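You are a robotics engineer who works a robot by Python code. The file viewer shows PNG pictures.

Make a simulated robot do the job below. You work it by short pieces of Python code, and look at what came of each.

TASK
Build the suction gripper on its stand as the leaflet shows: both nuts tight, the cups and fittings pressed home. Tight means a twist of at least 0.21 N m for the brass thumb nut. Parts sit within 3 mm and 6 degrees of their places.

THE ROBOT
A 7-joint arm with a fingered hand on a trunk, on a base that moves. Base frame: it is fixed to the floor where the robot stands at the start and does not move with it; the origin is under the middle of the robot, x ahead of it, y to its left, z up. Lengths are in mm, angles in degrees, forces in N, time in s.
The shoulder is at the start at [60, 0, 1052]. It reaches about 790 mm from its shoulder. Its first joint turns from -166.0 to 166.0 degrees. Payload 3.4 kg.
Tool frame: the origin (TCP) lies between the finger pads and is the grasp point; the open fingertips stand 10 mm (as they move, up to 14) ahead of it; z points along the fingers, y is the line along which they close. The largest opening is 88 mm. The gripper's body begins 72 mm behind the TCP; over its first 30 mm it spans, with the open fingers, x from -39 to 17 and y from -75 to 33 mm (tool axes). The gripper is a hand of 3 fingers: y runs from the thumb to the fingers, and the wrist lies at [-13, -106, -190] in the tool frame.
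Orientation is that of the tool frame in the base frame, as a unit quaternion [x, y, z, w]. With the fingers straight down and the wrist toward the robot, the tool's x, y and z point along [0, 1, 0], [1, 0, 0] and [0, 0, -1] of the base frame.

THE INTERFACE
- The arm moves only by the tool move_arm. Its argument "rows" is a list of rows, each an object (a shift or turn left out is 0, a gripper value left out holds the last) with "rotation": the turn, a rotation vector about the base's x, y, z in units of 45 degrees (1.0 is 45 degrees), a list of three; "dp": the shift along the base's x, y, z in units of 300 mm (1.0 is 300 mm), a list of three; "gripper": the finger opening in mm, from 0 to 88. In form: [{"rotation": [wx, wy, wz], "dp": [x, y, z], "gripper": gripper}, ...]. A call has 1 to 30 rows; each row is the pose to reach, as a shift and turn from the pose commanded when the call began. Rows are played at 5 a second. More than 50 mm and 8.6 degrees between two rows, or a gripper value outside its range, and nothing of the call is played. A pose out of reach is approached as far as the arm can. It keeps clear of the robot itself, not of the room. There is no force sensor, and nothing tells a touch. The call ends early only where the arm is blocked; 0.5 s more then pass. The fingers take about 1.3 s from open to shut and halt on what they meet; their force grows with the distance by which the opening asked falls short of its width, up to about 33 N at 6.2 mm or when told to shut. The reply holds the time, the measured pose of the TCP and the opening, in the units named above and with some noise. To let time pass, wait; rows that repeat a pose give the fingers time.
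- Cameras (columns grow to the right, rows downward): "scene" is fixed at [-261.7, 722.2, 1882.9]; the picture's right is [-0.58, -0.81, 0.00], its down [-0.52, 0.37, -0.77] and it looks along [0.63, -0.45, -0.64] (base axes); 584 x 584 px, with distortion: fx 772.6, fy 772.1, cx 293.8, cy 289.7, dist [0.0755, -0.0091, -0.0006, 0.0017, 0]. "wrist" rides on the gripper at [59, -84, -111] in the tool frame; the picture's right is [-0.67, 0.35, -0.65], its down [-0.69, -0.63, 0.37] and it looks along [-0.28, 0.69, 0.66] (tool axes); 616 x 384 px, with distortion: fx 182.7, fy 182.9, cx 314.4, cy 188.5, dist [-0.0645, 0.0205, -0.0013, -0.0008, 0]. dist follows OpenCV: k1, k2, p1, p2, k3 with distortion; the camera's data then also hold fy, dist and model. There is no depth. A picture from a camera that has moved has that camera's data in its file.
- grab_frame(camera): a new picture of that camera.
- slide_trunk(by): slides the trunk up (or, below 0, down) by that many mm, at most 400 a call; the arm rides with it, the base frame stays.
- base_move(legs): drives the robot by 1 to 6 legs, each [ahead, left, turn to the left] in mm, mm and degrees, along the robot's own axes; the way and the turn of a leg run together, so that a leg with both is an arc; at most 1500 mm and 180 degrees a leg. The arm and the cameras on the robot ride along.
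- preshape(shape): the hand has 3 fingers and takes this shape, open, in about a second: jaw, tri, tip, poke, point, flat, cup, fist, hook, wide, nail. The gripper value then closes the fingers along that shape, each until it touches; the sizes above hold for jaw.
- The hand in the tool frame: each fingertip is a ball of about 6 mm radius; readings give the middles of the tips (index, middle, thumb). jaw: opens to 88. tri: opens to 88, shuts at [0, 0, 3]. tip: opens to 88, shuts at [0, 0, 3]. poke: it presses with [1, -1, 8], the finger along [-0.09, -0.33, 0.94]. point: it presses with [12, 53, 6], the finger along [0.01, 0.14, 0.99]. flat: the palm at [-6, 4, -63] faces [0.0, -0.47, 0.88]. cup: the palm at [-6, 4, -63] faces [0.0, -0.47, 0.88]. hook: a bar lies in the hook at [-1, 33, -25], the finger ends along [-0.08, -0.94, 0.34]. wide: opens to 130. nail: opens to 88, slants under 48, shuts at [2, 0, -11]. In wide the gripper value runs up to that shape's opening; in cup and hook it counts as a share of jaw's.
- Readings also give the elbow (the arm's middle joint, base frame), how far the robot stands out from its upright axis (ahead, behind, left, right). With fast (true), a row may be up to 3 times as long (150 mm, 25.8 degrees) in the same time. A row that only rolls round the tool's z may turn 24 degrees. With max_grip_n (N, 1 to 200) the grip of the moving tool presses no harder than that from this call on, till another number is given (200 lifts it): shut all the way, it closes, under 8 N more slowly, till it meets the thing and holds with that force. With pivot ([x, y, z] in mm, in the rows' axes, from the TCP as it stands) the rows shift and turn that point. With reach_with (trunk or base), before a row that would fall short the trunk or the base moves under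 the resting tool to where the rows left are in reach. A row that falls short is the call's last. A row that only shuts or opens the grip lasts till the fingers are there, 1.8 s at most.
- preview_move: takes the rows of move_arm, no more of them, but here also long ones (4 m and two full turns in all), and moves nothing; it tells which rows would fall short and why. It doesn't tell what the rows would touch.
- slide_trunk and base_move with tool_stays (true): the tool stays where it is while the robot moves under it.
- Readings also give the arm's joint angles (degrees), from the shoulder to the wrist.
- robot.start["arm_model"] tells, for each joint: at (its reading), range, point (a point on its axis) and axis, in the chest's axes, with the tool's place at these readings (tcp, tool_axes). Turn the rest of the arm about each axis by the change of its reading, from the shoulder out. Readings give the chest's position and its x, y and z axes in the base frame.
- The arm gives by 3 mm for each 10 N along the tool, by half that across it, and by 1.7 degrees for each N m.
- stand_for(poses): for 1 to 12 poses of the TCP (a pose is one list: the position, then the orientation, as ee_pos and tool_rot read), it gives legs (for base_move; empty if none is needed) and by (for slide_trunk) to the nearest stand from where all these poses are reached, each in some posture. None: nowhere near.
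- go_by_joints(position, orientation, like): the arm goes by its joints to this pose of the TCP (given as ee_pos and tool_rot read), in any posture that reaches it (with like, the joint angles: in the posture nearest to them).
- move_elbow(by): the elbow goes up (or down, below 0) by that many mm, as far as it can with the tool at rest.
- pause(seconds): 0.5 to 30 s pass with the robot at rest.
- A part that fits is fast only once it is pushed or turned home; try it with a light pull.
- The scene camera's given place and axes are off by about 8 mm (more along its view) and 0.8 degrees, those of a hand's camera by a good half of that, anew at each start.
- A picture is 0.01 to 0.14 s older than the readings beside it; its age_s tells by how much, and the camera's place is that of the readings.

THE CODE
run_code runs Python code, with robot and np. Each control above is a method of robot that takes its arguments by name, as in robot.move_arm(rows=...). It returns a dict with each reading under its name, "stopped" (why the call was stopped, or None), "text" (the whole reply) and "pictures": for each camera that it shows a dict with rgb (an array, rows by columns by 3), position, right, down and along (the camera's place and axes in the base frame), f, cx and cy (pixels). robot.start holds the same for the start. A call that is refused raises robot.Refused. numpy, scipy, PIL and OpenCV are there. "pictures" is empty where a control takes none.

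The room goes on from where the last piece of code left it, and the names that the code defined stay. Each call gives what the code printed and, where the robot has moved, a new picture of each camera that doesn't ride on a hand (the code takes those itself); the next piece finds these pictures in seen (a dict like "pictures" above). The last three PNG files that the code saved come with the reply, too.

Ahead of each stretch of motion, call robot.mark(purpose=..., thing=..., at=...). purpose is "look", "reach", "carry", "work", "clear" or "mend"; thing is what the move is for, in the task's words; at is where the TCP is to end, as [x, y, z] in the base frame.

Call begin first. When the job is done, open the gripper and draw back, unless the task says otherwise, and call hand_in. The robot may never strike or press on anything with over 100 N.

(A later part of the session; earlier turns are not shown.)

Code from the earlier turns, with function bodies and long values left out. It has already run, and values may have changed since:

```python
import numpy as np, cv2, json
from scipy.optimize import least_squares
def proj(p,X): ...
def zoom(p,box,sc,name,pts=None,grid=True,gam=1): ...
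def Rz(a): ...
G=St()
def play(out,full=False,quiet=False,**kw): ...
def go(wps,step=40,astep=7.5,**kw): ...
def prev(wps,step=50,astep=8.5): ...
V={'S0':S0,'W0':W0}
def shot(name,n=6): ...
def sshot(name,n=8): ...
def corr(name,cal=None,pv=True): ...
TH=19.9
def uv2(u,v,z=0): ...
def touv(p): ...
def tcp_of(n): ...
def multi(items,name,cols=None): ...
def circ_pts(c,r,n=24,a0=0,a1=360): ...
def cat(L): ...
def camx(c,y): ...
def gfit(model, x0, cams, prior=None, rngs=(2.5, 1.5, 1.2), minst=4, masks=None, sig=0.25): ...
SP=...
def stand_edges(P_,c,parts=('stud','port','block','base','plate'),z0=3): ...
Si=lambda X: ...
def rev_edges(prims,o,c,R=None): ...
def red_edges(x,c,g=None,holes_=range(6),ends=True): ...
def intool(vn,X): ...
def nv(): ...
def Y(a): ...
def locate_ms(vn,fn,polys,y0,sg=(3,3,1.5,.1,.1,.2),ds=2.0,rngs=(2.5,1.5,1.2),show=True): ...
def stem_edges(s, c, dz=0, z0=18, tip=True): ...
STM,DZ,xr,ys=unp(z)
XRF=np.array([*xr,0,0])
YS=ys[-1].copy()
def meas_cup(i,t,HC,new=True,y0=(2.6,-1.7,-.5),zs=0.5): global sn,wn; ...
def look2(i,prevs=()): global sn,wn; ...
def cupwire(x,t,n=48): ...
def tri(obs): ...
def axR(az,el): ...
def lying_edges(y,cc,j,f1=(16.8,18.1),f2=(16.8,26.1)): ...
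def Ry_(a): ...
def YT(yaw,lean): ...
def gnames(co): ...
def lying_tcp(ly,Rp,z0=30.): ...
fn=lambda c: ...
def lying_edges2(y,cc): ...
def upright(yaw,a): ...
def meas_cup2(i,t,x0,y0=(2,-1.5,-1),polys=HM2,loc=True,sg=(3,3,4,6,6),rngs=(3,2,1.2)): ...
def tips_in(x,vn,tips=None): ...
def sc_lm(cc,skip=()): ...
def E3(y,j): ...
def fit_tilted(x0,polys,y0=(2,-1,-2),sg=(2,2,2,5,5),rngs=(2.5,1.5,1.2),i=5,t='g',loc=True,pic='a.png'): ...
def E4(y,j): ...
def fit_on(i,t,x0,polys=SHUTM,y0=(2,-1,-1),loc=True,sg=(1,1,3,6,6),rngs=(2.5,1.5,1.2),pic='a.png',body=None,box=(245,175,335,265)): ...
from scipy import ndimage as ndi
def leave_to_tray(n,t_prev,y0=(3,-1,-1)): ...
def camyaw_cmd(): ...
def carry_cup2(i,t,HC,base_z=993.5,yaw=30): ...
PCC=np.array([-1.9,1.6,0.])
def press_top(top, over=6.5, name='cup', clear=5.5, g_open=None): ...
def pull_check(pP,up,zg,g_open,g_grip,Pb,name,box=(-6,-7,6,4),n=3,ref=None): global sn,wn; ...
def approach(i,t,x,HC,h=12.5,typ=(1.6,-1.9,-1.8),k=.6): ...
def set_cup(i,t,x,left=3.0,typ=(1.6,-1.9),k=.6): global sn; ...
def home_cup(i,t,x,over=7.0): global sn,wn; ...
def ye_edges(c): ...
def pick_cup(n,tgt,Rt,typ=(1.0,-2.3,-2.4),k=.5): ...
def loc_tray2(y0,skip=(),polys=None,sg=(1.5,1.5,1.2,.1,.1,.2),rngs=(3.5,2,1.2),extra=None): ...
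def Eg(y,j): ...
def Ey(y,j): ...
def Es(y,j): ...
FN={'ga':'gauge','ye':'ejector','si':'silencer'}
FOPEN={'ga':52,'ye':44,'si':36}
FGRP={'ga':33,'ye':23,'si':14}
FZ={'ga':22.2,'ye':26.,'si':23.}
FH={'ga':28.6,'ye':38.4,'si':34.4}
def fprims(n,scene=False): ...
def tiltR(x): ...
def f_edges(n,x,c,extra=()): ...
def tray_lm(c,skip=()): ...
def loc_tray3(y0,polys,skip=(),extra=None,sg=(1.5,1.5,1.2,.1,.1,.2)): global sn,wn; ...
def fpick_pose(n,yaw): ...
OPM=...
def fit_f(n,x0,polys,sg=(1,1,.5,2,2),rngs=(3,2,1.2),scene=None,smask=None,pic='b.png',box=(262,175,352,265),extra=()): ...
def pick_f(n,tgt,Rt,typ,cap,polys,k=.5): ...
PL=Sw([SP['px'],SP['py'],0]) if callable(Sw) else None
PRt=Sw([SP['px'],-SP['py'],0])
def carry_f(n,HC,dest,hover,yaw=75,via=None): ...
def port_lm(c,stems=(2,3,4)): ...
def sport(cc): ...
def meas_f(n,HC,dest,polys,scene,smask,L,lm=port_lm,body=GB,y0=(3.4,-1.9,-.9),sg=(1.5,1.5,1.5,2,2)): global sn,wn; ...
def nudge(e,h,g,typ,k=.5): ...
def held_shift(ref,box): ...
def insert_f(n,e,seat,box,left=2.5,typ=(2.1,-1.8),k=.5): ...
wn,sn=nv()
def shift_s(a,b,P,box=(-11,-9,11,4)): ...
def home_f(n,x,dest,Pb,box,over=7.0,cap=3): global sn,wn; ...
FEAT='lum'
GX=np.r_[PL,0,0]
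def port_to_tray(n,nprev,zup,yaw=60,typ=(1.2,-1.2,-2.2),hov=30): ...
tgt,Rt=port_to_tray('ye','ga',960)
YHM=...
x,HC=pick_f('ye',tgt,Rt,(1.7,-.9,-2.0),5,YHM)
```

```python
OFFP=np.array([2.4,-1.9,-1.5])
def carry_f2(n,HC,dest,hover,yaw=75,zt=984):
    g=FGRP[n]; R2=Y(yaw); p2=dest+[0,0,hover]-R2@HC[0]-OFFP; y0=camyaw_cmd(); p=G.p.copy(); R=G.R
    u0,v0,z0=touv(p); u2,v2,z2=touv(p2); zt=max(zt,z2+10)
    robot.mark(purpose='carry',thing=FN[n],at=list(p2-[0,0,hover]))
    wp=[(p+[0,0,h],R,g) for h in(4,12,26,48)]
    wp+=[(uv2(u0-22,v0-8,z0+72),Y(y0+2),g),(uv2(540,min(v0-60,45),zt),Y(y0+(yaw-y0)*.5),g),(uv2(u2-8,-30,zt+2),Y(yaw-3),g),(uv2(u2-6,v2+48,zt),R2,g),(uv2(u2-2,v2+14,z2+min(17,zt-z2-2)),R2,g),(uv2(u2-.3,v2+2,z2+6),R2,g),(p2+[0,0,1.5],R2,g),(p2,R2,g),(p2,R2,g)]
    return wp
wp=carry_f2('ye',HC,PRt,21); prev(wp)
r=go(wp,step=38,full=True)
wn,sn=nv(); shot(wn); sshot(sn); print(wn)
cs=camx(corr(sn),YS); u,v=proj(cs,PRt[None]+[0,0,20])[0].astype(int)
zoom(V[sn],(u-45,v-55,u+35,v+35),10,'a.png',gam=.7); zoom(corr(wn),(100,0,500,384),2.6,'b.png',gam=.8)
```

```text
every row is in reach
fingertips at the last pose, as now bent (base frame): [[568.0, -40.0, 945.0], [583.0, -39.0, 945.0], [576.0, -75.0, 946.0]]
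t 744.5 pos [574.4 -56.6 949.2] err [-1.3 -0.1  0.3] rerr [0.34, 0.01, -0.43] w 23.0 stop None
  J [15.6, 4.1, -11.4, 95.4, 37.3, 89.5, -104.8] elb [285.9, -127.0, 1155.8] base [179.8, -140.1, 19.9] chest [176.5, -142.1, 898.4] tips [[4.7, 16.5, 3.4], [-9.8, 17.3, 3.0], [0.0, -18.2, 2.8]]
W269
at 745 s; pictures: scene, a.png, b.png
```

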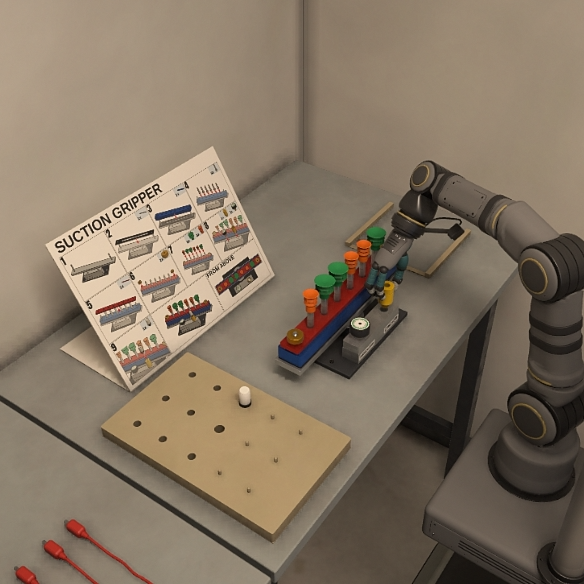

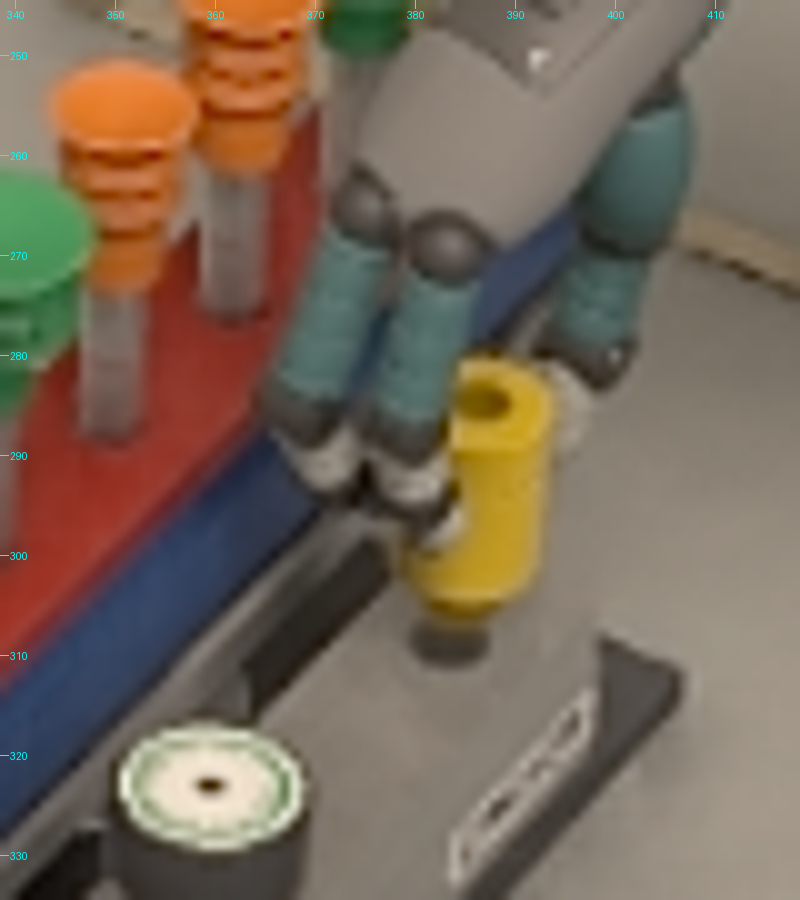

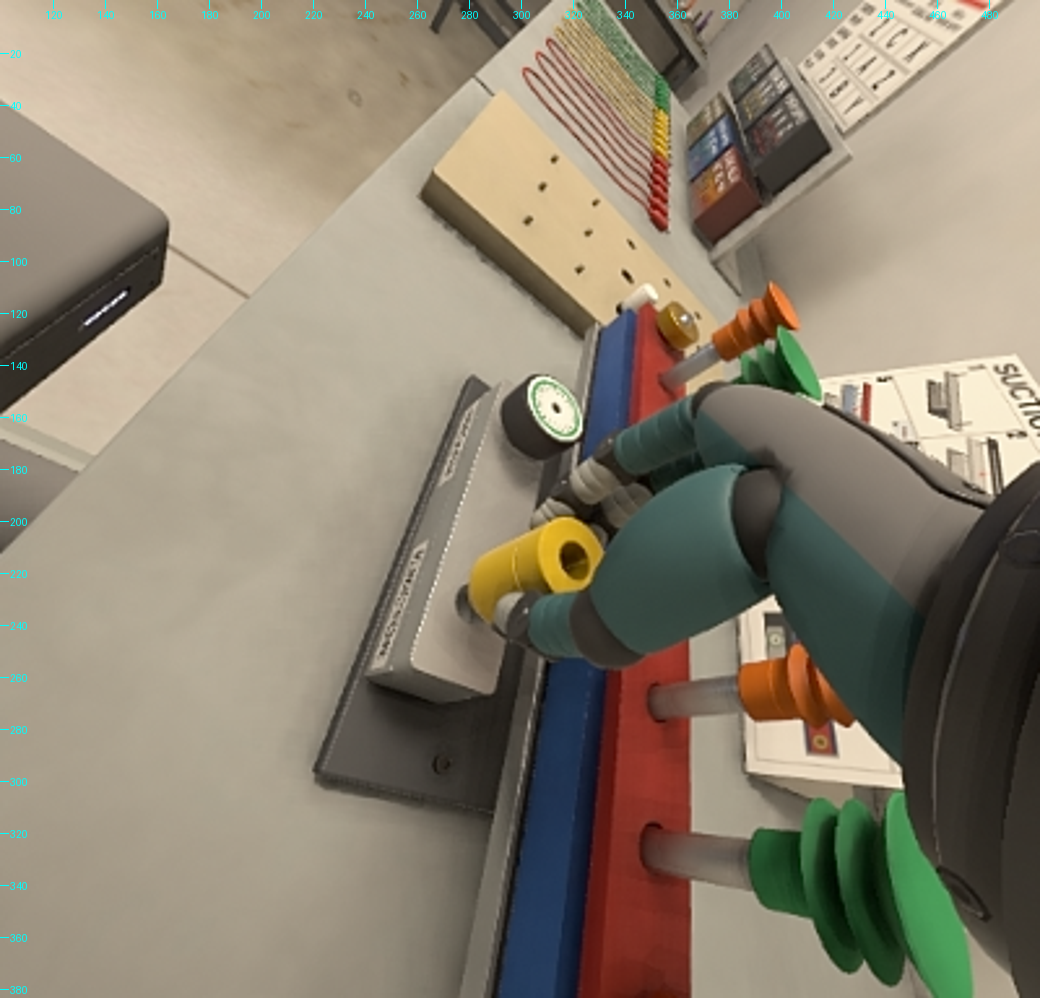

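```python
YB=[[(279,225),(283,212),(312,196),(334,196),(334,240),(288,240)]]
def port_lm2(c):
    E=[stem_edges(STM[i],c,DZ,tip=False) for i in(0,4,5)]+[stand_edges(SP,c,('block','base')),circ_pts(PRt,SP['rE'],20),f_edges('ga',GX,c)]
    X,T=red_edges(XRF,c,holes_=[],ends=False)[:2]; k=np.array([Si(p)[0]<-5 for p in X]); E.append((X[k],T[k]))
    return cat(E)
y=locate_ms(wn,port_lm2,list(YHM)+YB,(3.4,-1.9,-.8),sg=(2.5,2.5,1.5,.15,.15,.2),ds=1.5,rngs=(3,2,1.2)); ok=gfit.ok[0]; c=corr(wn)
zoom(c,(200,90,460,384),3.4,'a.png',pts=proj(c,port_lm2(c)[0][ok]),gam=.8)
tp,tR=tcp_of(wn); ax=tR@HC[1]
SYE=[('circ',13.95,38.45,24),('circ',6.,38.45,10),('cyl',13.8,3,35,8),('near',13.8,0.3,75,12)]
SMY=[[(362,265),(386,265),(385,296),(384.5,301),(377,301),(362,298)]]
x,HC=fit_f('ye',np.r_[tp+tR@HC[0],np.degrees([-ax[1],ax[0]])],YHM,sg=(1.5,1.5,1.5,2,2),scene=SYE,smask=SMY)
cs=camx(corr(sn),YS)
for L in(8,10,12,14): print(L,proj(cs,rev_edges([('near',7.3,-L,1,2)],x[:3],cs,tiltR(x))[0])[0])
e=x[:3]-tiltR(x)[:,2]*11-PRt; print(e)
```

```text
loc W269 [ 3.47 -1.54 -0.55 -0.06  0.1  -0.03] [0.31 0.15 0.18] [(174, 0.12)] tcp-cmd [ 0.75 -2.26 -0.66] [ 0.31  0.18 -0.48]
ye [578.06 -57.   922.73   0.38   0.14] [0.11 0.15 0.1  0.24 0.19] [(48, 0.11), (38, 0.15)] seat in tool [-1.8   1.44 25.54] axis in tool [ 0.04 -0.07]
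8 [384.3 306.1]
10 [384.2 306.9]
12 [384.1 307.7]
14 [384.1 308.5]
[-1.8 -0.2 10.7]
at 745 s; pictures: a.png, b.png
```

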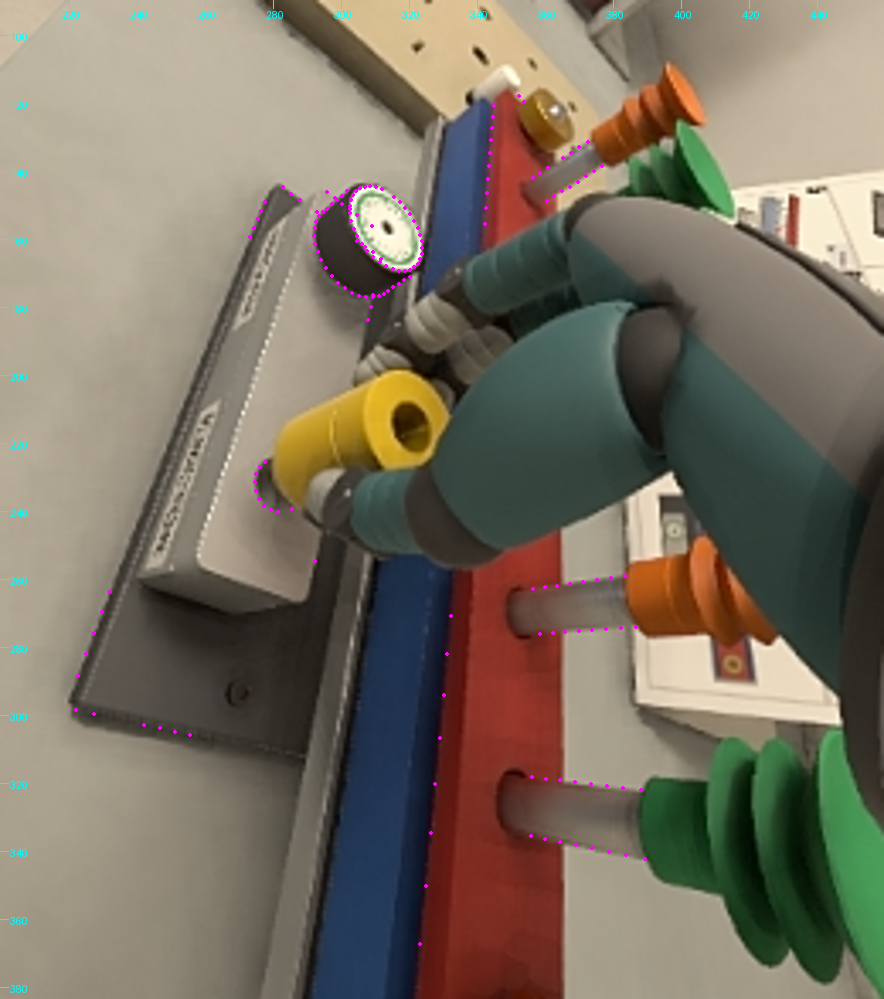

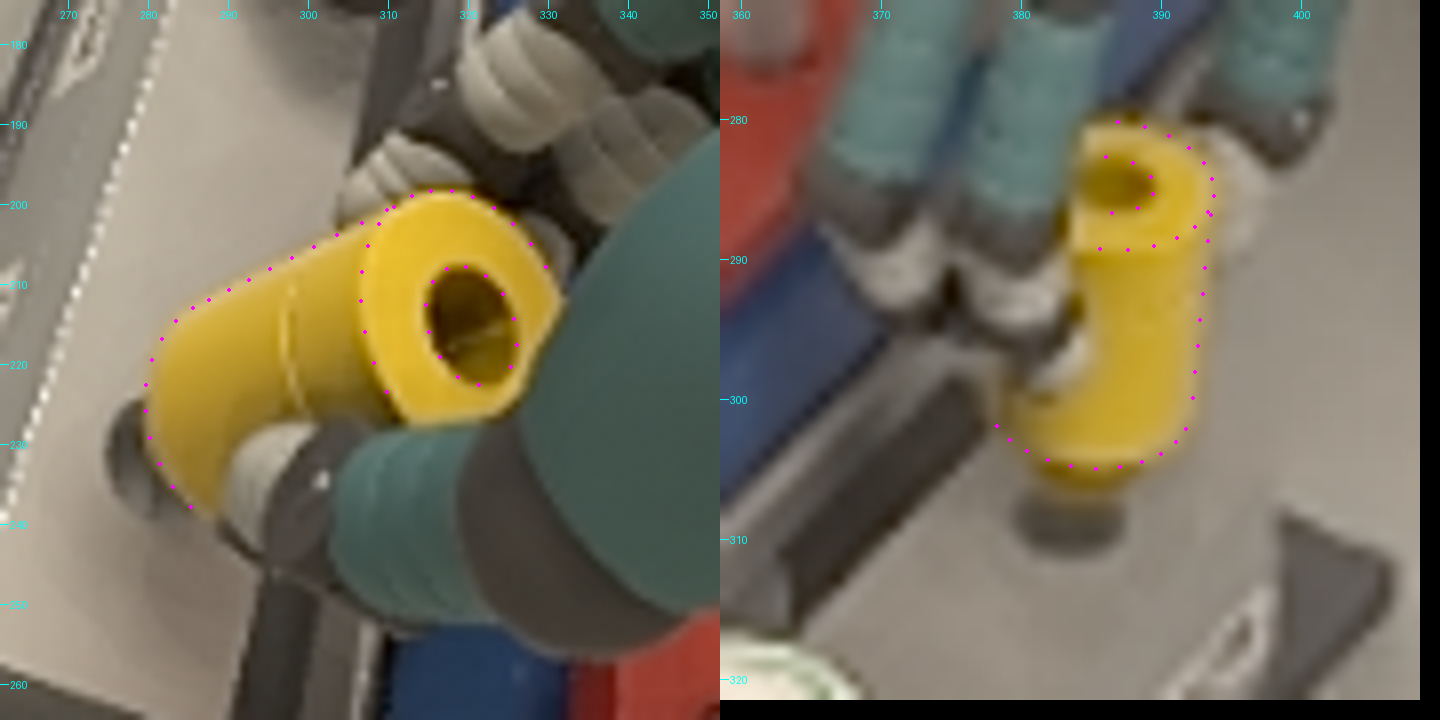

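```python
nudge(e,3.5,FGRP['ye'],(1.4,-2.0,-1.5))
SMY=[[(362,265),(386,265),(384.5,299),(384,304),(377,304),(362,301)]]
x,HC,e=meas_f('ye',HC,PRt,YHM,SYE,SMY,11,lm=port_lm2,body=YB,y0=(3.4,-1.6,-.4))
```

```text
t 745.3 pos [576.2 -56.8 942.5] err [-1.  -0.4  0.4] rerr [0.34, 0.13, -0.43] w 23.0 stop None
  J [15.6, 4.7, -11.4, 96.0, 37.4, 88.6, -105.5] elb [290.5, -126.3, 1156.2] base [179.8, -140.1, 19.9] chest [176.5, -142.1, 898.4] tips [[4.7, 16.5, 3.4], [-9.8, 17.3, 3.0], [0.0, -18.2, 2.8]]
W270
loc W270 [ 3.58 -0.22 -0.08 -0.12  0.09 -0.07] [0.29 0.14 0.17] [(172, 0.12)] tcp-cmd [ 1.38 -1.71 -0.61] [ 0.28  0.25 -0.5 ]
ye [580.04 -56.4  916.03   0.41   0.3 ] [0.11 0.14 0.11 0.24 0.18] [(47, 0.11), (34, 0.1)] seat in tool [-1.72  1.43 25.48] axis in tool [-0.04 -0.13]
shank end - hole [0.2 0.4 4. ] seat above 15.02
at 745 s; pictures: scene, b.png
```

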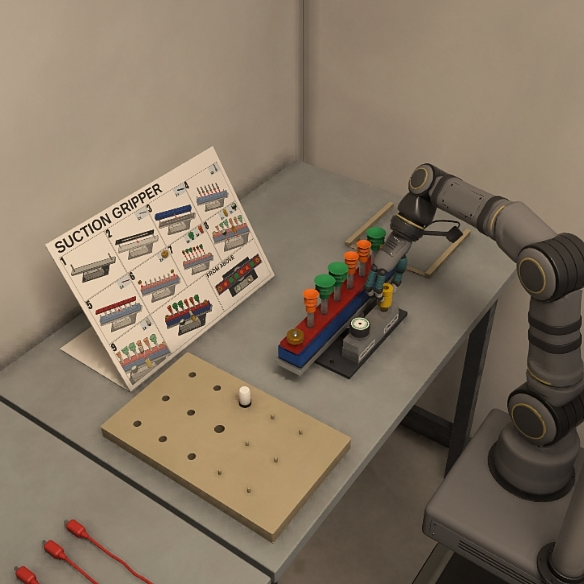

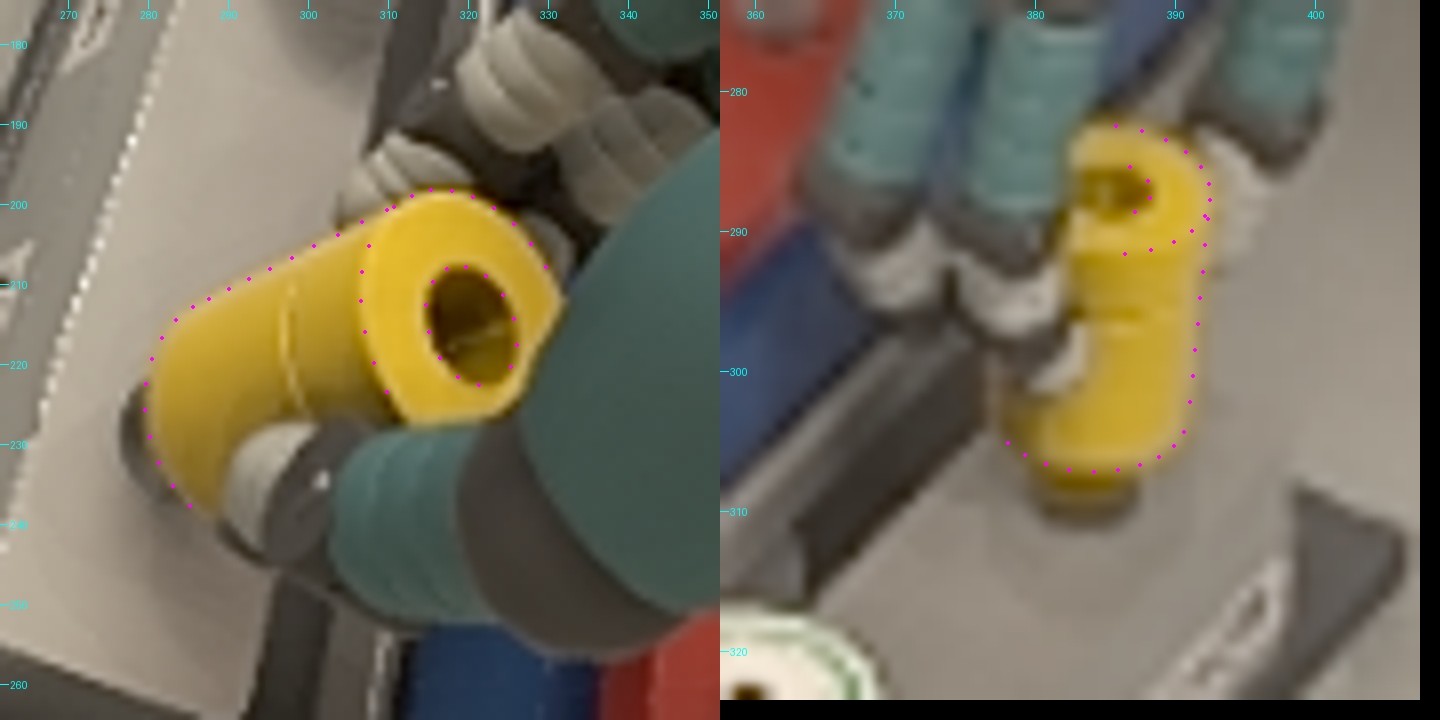

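```python
ok_=insert_f('ye',e,15.02,(305,200,327,226),left=3.0,typ=(1.3,-1.9))
wn,sn=nv(); shot(wn); sshot(sn); print(wn)
locate_ms(wn,port_lm2,list(OPM)+YB,(3.4,-1.2,-.3),sg=(2,2,1.5,.15,.15,.2),ds=1.5)
x,_=fit_f('ye',np.r_[PRt+[0,0,1.2],0,0],OPM,sg=(1,1,3,3,3),scene=SYE,smask=[[(362,265),(381,265),(380,308),(362,308)]]); print('seat - port',x[:3]-PRt)
```

```text
t 746.3 pos [575.8 -57.5 933.7] err [-1.2 -0.8 -0.4] rerr [0.34, 0.13, -0.43] w 23.0 stop None
  J [15.6, 4.9, -11.4, 97.3, 37.5, 87.5, -106.5] elb [291.2, -126.1, 1155.6] base [179.8, -140.1, 19.9] chest [176.5, -142.1, 898.4] tips [[4.7, 16.5, 3.4], [-9.8, 17.3, 3.0], [0.0, -18.2, 2.8]]
in-hand shift [0 0] 1.0 z err -0.4004439822244876
t 748.2 pos [575.4 -56.5 929.1] err [-1.6  0.2 -1. ] rerr [0.34, 0.13, -0.43] w 43.1 stop None
  J [15.6, 4.8, -11.4, 98.3, 37.5, 86.7, -106.9] elb [288.9, -123.4, 1151.9] base [179.8, -140.1, 19.9] chest [176.4, -142.1, 898.4] tips [[5.3, 26.5, 2.9], [-10.1, 27.1, 2.7], [-0.4, -29.1, 3.3]]
W271
loc W271 [ 2.42 -0.91 -0.36 -0.2   0.17 -0.09] [0.29 0.13 0.17] [(156, 0.19)] tcp-cmd [ 0.55 -1.39 -1.51] [ 0.28  0.2  -0.49]
ye [579.44 -56.07 902.38   0.24  -0.24] [0.1  0.13 0.1  0.2  0.18] [(44, 0.1), (46, 0.2)] seat in tool [-2.08  1.7  26.22] axis in tool [0.43 0.08]
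seat - port [-0.4  0.6  1.4]
at 748 s; pictures: scene, b.png
```

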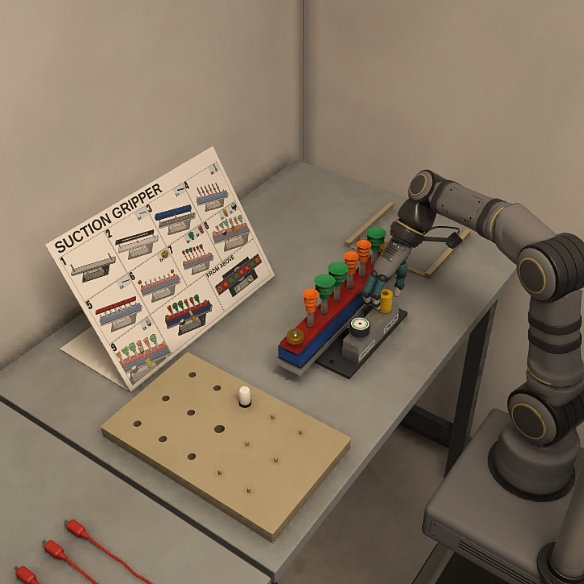

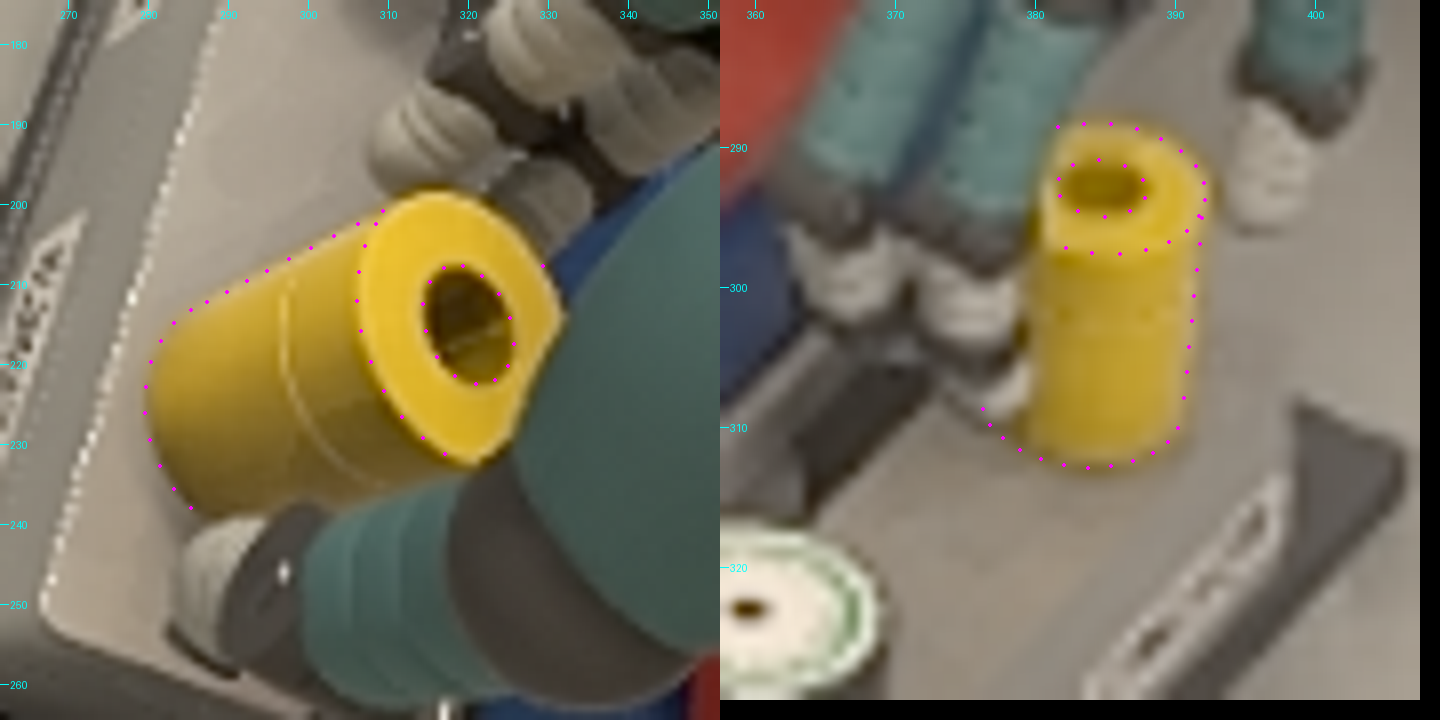

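```python
GS=0
def press_top(top,over=6.5,name='cup',clear=5.5):
    R=G.R.copy(); tl=intool(wn,top); p=G.p+R@[tl[0]-PCC[0],tl[1]-PCC[1],0]; up=8.8-tl[2]; g=G.g
    robot.mark(purpose='work',thing=name,at=list(p+[0,0,up-over]))
    rows=[(G.p*(1-s_)+p*s_+[0,0,(up+clear)*s_],R,g) for s_ in(.35,.75,1)]+[(p+[0,0,up+clear],R,GS)]
    rows+=[(p+[0,0,up+h],R,GS) for h in(1,-2.5,-over+1,-over,-over)]
    r=play(rows,full=True,max_grip_n=10); return p,up
def pull_check(pP,up,zg,g_open,g_grip,Pb,name,box=(-6,-7,6,4),n=3,ref=None):
    global wn,sn
    R=G.R.copy(); pg=np.r_[pP[:2],zg]; ref=ref or sn
    robot.mark(purpose='work',thing=name,at=list(pg+[0,0,5]))
    top=pP+[0,0,up]
    rows=[(top+[0,0,-1],R,GS),(top+[0,0,5],R,GS),(top+[0,0,5],R,g_open),(top*.45+pg*.55,R,g_open),(pg+[0,0,2],R,g_open),(pg,R,g_open),(pg,R,g_grip)]
    r=play(rows,full=True,max_grip_n=n); z0=r['ee_pos'][2]
    r=play([(pg+[0,0,3],R,g_grip),(pg+[0,0,6],R,g_grip),(pg+[0,0,6],R,g_grip)],full=True)
    wn,sn=nv(); shot(wn,3); sshot(sn); print(wn,'hand rose %.1f'%(r['ee_pos'][2]-z0),'part shift',shift_s(ref,sn,Pb,box=box))
    zoom(V[wn],(255,175,345,265),7,'a.png',gam=.7)
GS=4; FEAT='yb'
home_f('ye',x,PRt,PRt,(-2,-2,9,7))
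```

```text
t 751.9 pos [575.1 -56.  950.4] err [-1.8  0.5  6.3] rerr [0.35, -0.21, 0.03] w 4.7 stop None
  J [15.5, 4.4, -11.2, 95.0, 37.3, 89.4, -105.1] elb [288.1, -122.9, 1156.4] base [179.8, -140.1, 19.9] chest [175.4, -143.5, 898.2] tips [[5.1, 6.3, 2.7], [-9.1, 8.0, 2.6], [-0.7, -8.1, 2.1]]
W272 press shift [-0.1  0.6 -1.5]
t 755.5 pos [575.6 -56.6 926.5] err [-1.3 -0.1 -1.1] rerr [0.23, 0.01, 0.03] w 24.9 stop None
  J [15.7, 5.1, -11.3, 98.5, 37.5, 86.5, -107.7] elb [290.1, -124.4, 1157.3] base [179.8, -140.1, 19.9] chest [176.8, -142.4, 899.4] tips [[5.4, 17.3, 2.9], [-9.5, 18.1, 2.7], [0.0, -17.6, 1.3]]
t 756.3 pos [576.6 -57.6 932. ] err [-0.3 -1.1 -1.6] rerr [0.23, 0.01, 0.03] w 24.2 stop None
  J [15.7, 5.0, -11.3, 97.5, 37.4, 87.3, -107.1] elb [290.1, -124.4, 1157.3] base [179.8, -140.1, 19.9] chest [176.8, -142.3, 899.4] tips [[5.4, 17.3, 2.9], [-9.1, 18.2, 4.5], [0.0, -17.6, 1.3]]
W273 hand rose 5.5 part shift [ 0.1 -0.1  0.2]
vs before press [-0.1  0.3 -0.7]
at 756 s; pictures: scene, a.png, b.png
```

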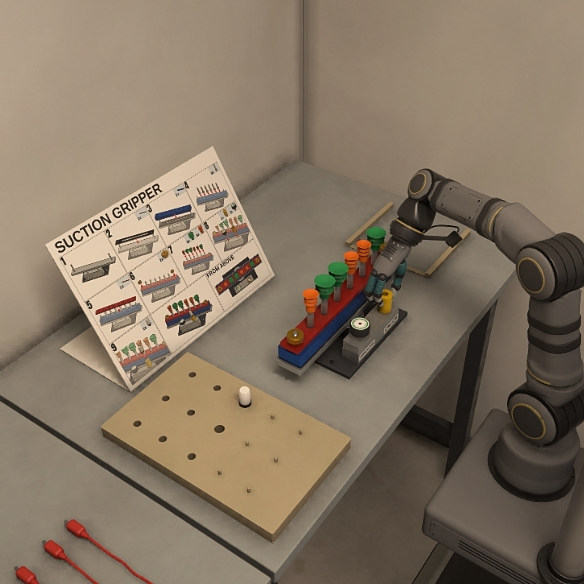

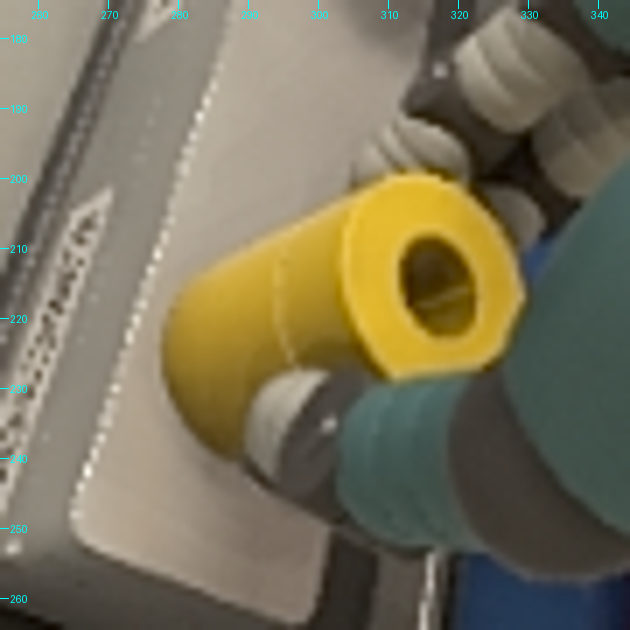

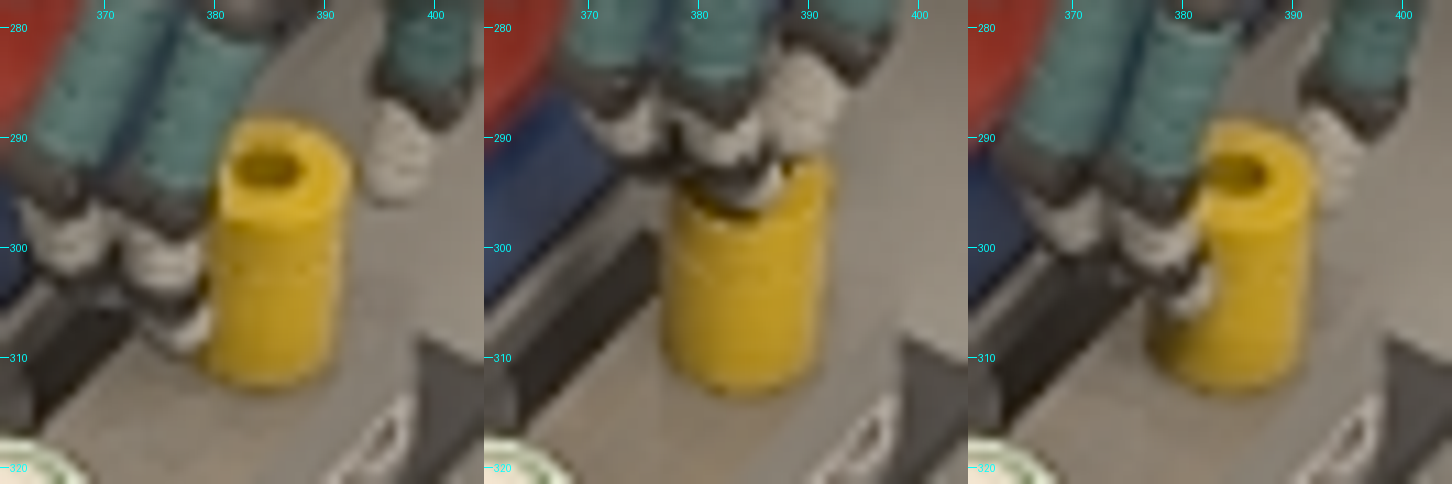

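```python
locate_ms(wn,port_lm2,list(YHM)+YB,(3.2,-1.2,-.3),sg=(2,2,1.5,.15,.15,.2),ds=1.5)
EX,_=fit_f('ye',np.r_[PRt,0,0],YHM,sg=(1,1,2,1,1),scene=SYE,smask=[[(362,265),(384,265),(383,308),(362,308)]],pic=None); print('seat - port',EX[:3]-PRt)
FGRP['si']=12
tgt,Rt=port_to_tray('si','ye',966,typ=(2.0,-1.2,-1.8))
```

```text
loc W273 [ 3.18 -0.7  -0.79 -0.11  0.15 -0.08] [0.29 0.13 0.17] [(154, 0.17)] tcp-cmd [ 1.6  -1.88 -3.09] [ 0.18  0.18 -0.  ]
ye [579.71 -56.11 901.1    0.12  -0.06] [0.1  0.13 0.11 0.21 0.18] [(50, 0.1), (39, 0.19)] seat in tool [-1.47  2.08 29.42] axis in tool [0.23 0.08]
seat - port [-0.1  0.6  0.1]
t 761.4 pos [543.3 278.9 925.2] err [-1.8 -0.  -1.7] rerr [-0.1, 0.12, 0.0] w 35.6 stop None
  J [-12.4, 18.1, 14.6, 82.2, 20.5, 50.8, -43.7] elb [322.8, -54.7, 1137.1] base [179.8, -140.1, 19.9] chest [176.7, -142.0, 899.4] tips [[4.7, 23.3, 3.5], [-9.3, 24.8, 3.1], [0.0, -24.8, 1.7]]
W274
loc W274 [ 3.29 -0.72 -1.21  0.02  0.04  0.01] [0.43 0.43 0.44] [(44, 0.18)] tcp-cmd [ 1.33 -1.21 -2.89] [ 0.06  0.19 -0.01]
tcp-target [-0.7 -0.  28.9]
at 761 s; pictures: scene, a.png
```

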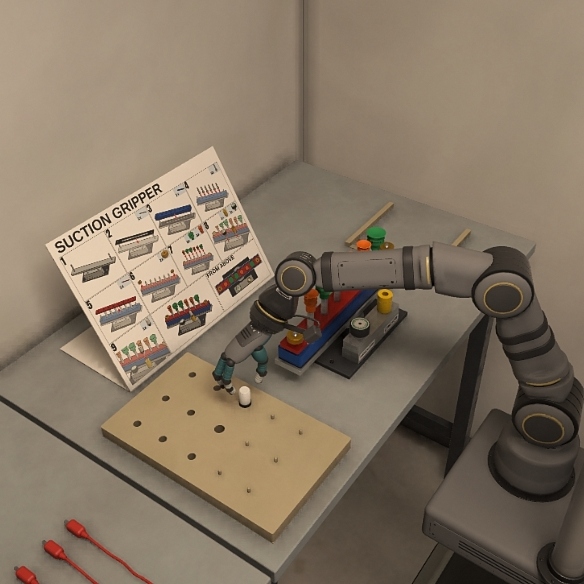

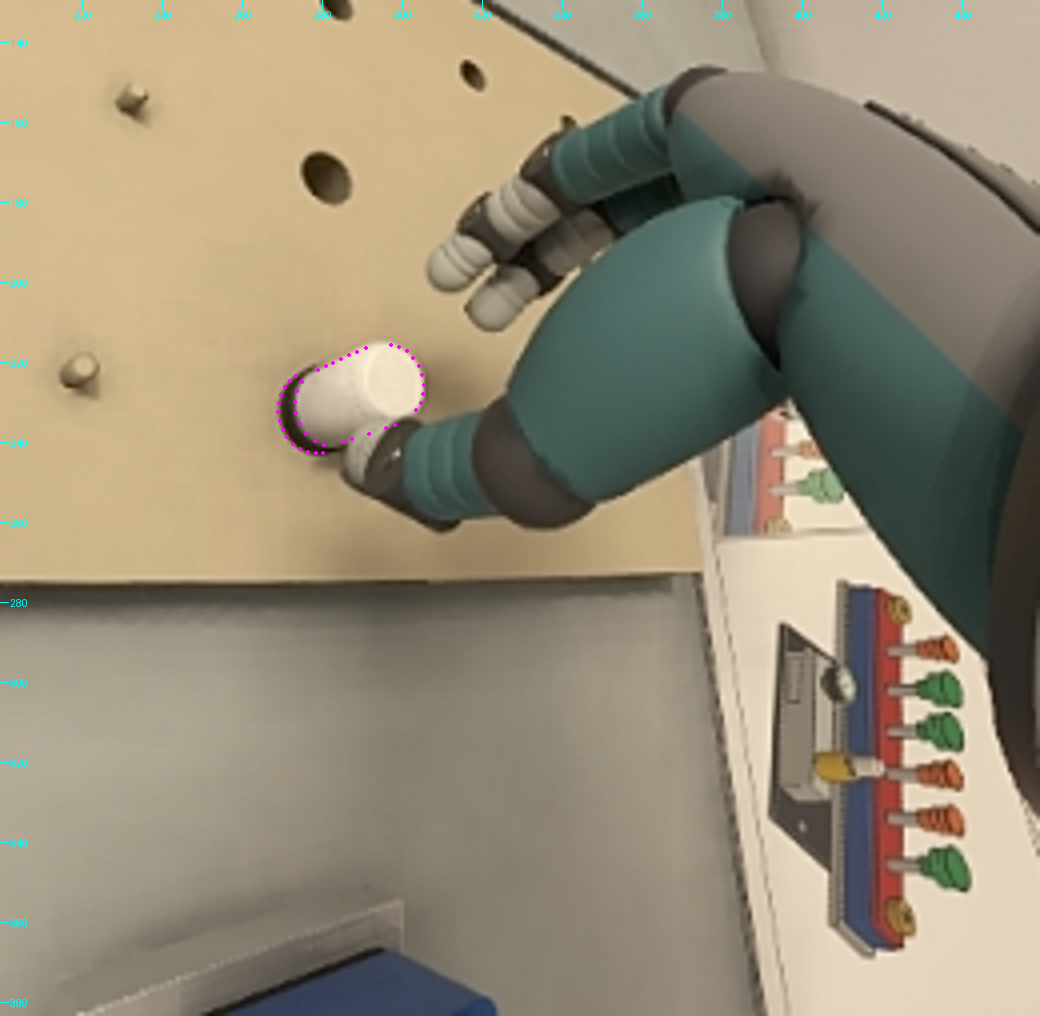

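```python
SHM_=[[(290,236),(294,227),(304,224),(318,224),(328,218),(331,208),(324,204),(312,203),(303,210),(300,198),(310,182),(335,160),(372,146),(420,140),(616,120),(616,384),(470,384),(440,300),(395,235),(350,262),(305,258)]]
x,HC=pick_f('si',tgt,Rt,(1.6,-1.2,-2.2),4,SHM_)
```

```text
t 763.9 pos [544.3 278.8 897.7] err [-1.3 -0.1  0.1] rerr [-0.1, 0.12, 0.0] w 13.9 stop None
  J [-11.7, 19.1, 15.1, 86.2, 21.7, 46.2, -46.2] elb [325.3, -53.3, 1134.3] base [179.8, -140.1, 19.9] chest [176.8, -142.0, 899.4] tips [[5.5, 12.0, 4.3], [-8.7, 12.3, 3.9], [0.7, -15.3, 3.0]]
si [549.41 277.97 872.05   0.9   -1.39] [0.25 0.29 0.59 0.69 0.57] [(28, 0.1)] seat in tool [-1.5   0.61 23.31] axis in tool [ 1.38 -1.02]
[[  14.7   18.9  104.9]
 [  15.8   19.    49.5]
 [  14.    20.6 -105.9]]
at 764 s; pictures: scene, b.png
```

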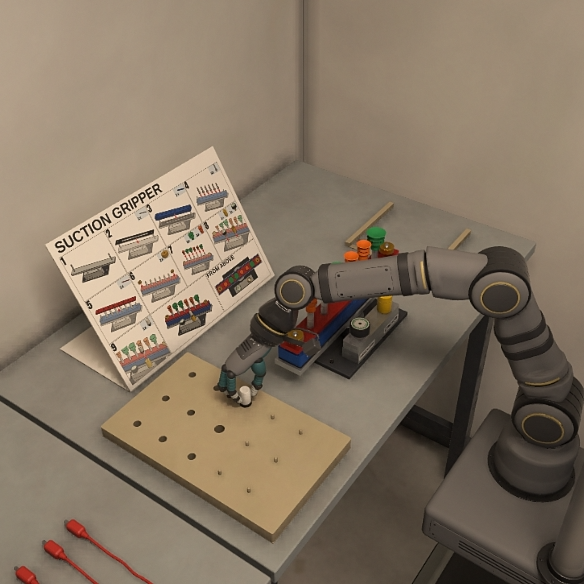

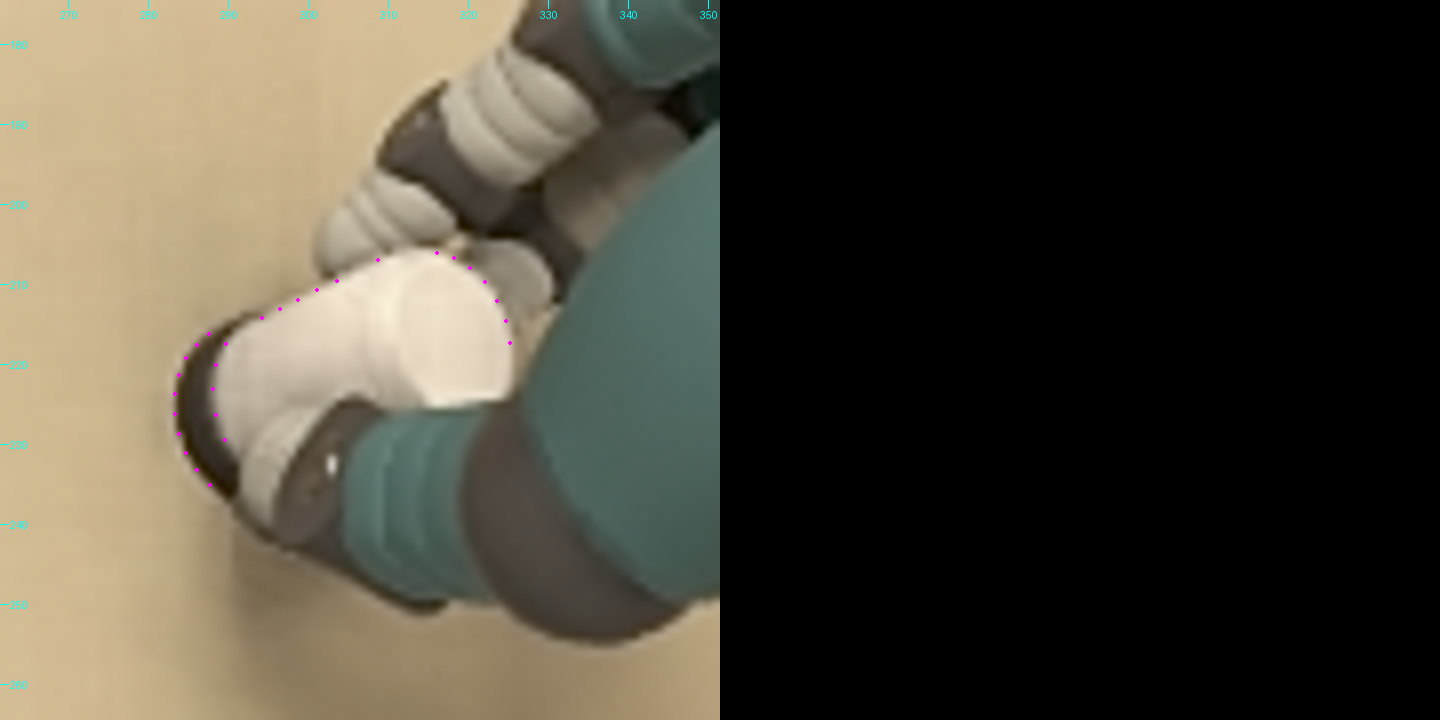

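```python
PE=EX[:3]+tiltR(EX)[:,2]*38.45; OFFP=np.array([1.2,-1.9,-1.4]); print(PE)
wp=carry_f2('si',HC,PE,19); prev(wp)
r=go(wp,step=38,full=True)
wn,sn=nv(); shot(wn); sshot(sn); print(wn)
cs=camx(corr(sn),YS); u,v=proj(cs,PE[None]+[0,0,20])[0].astype(int)
multi([(corr(wn),(255,180,345,270),8,None,.8),(V[sn],(u-28,v-30,u+22,v+20),14,None,.7)],'a.png',2); zoom(corr(wn),(100,0,500,384),2.6,'b.png',gam=.8)
```

```text
[579.7 -56.2 939.6]
every row is in reach
fingertips at the last pose, as now bent (base frame): [[570.0, -44.0, 979.0], [584.0, -43.0, 980.0], [577.0, -71.0, 979.0]]
t 767.7 pos [575.9 -56.1 983.2] err [-1.1 -1.1 -0.1] rerr [0.1, 0.23, 0.14] w 12.8 stop None
  J [15.4, 4.9, -11.4, 88.2, 37.4, 94.9, -101.0] elb [292.0, -123.0, 1154.9] base [179.8, -140.1, 19.9] chest [176.7, -142.4, 899.4] tips [[5.5, 12.0, 4.3], [-10.3, 11.9, 3.0], [0.7, -15.3, 3.0]]
W276
at 768 s; pictures: scene, a.png, b.png
```

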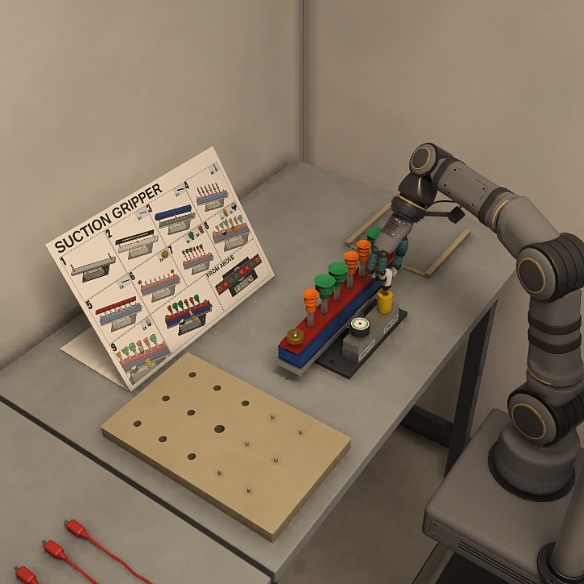

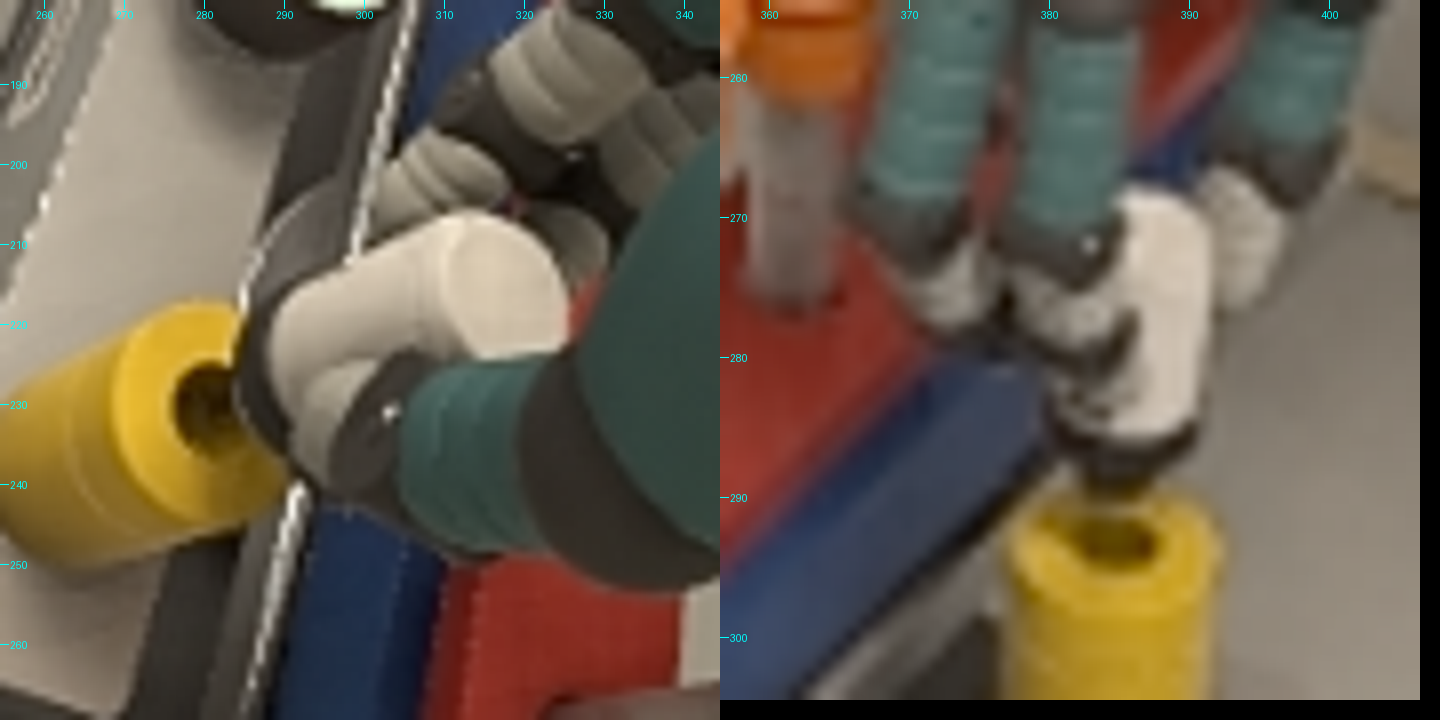

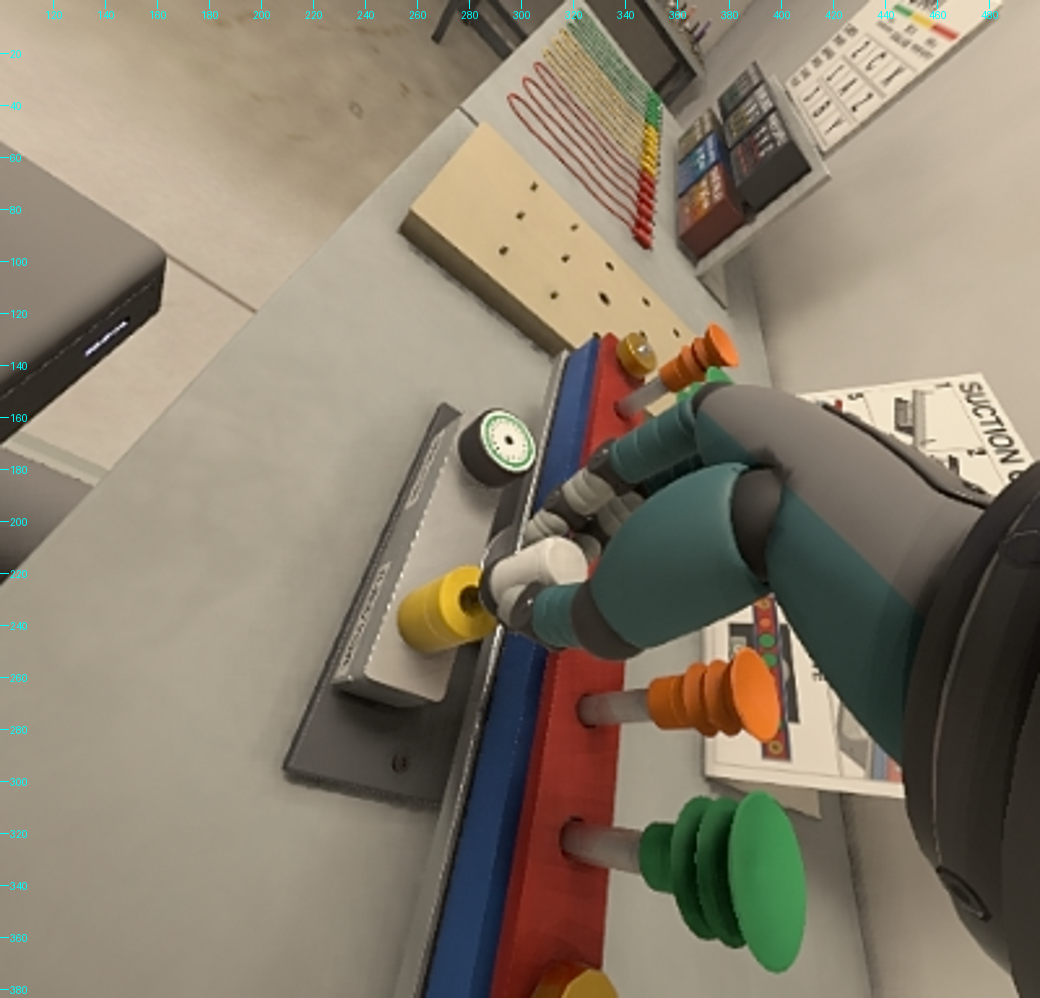

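```python
SB_=[[(283,222),(287,212),(312,203),(330,203),(330,238),(289,238)]]
def port_lm3(c):
    E=[stem_edges(STM[i],c,DZ,tip=False) for i in(0,4,5)]+[stand_edges(SP,c,('base',)),f_edges('ye',EX,c),f_edges('ga',GX,c)]
    X,T=red_edges(XRF,c,holes_=[],ends=False)[:2]; k=np.array([Si(p)[0]<-5 for p in X]); E.append((X[k],T[k]))
    return cat(E)
y=locate_ms(wn,port_lm3,list(SHM_)+SB_,(3.2,-1.0,-.5),sg=(2.5,2.5,1.5,.15,.15,.2),ds=1.5,rngs=(3,2,1.2)); ok=gfit.ok[0]; c=corr(wn)
zoom(c,(200,90,460,384),3.4,'a.png',pts=proj(c,port_lm3(c)[0][ok]),gam=.8)
tp,tR=tcp_of(wn); ax=tR@HC[1]
SSI=[('far',8.3,34.4,70,8),('cyl',9.4,9,30,7),('near',10.4,0,80,12),('near',9.4,6.3,60,8)]
SMS=[[(362,255),(386,255),(385,270),(387,276),(386.5,284),(383.5,285),(378,284),(362,282)]]
x,HC=fit_f('si',np.r_[tp+tR@HC[0],np.degrees([-ax[1],ax[0]])],SHM_,sg=(1.5,1.5,1.5,2,2),scene=SSI,smask=SMS,rngs=(2,1.5,1.2))
cs=camx(corr(sn),YS)
for L in(8,10,12,14): print(L,proj(cs,rev_edges([('near',5.3,-L,1,2)],x[:3],cs,tiltR(x))[0])[0])
e=x[:3]-tiltR(x)[:,2]*10.5-PE; print(e)
```

```text
loc W276 [ 2.19  0.4   0.31 -0.22  0.15 -0.07] [0.26 0.17 0.2 ] [(210, 0.12)] tcp-cmd [ 1.6  -1.64 -0.66] [ 0.14  0.36 -0.1 ]
si [580.19 -55.82 959.24   1.64  -1.47] [0.13 0.16 0.14 0.47 0.41] [(30, 0.18), (26, 0.12)] seat in tool [-1.76  0.64 23.36] axis in tool [ 1.95 -1.34]
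8 [384.2 290.2]
10 [384.1 291.1]
12 [384.  291.9]
14 [383.9 292.7]
[0.8 0.7 9.2]
at 768 s; pictures: a.png, b.png
```

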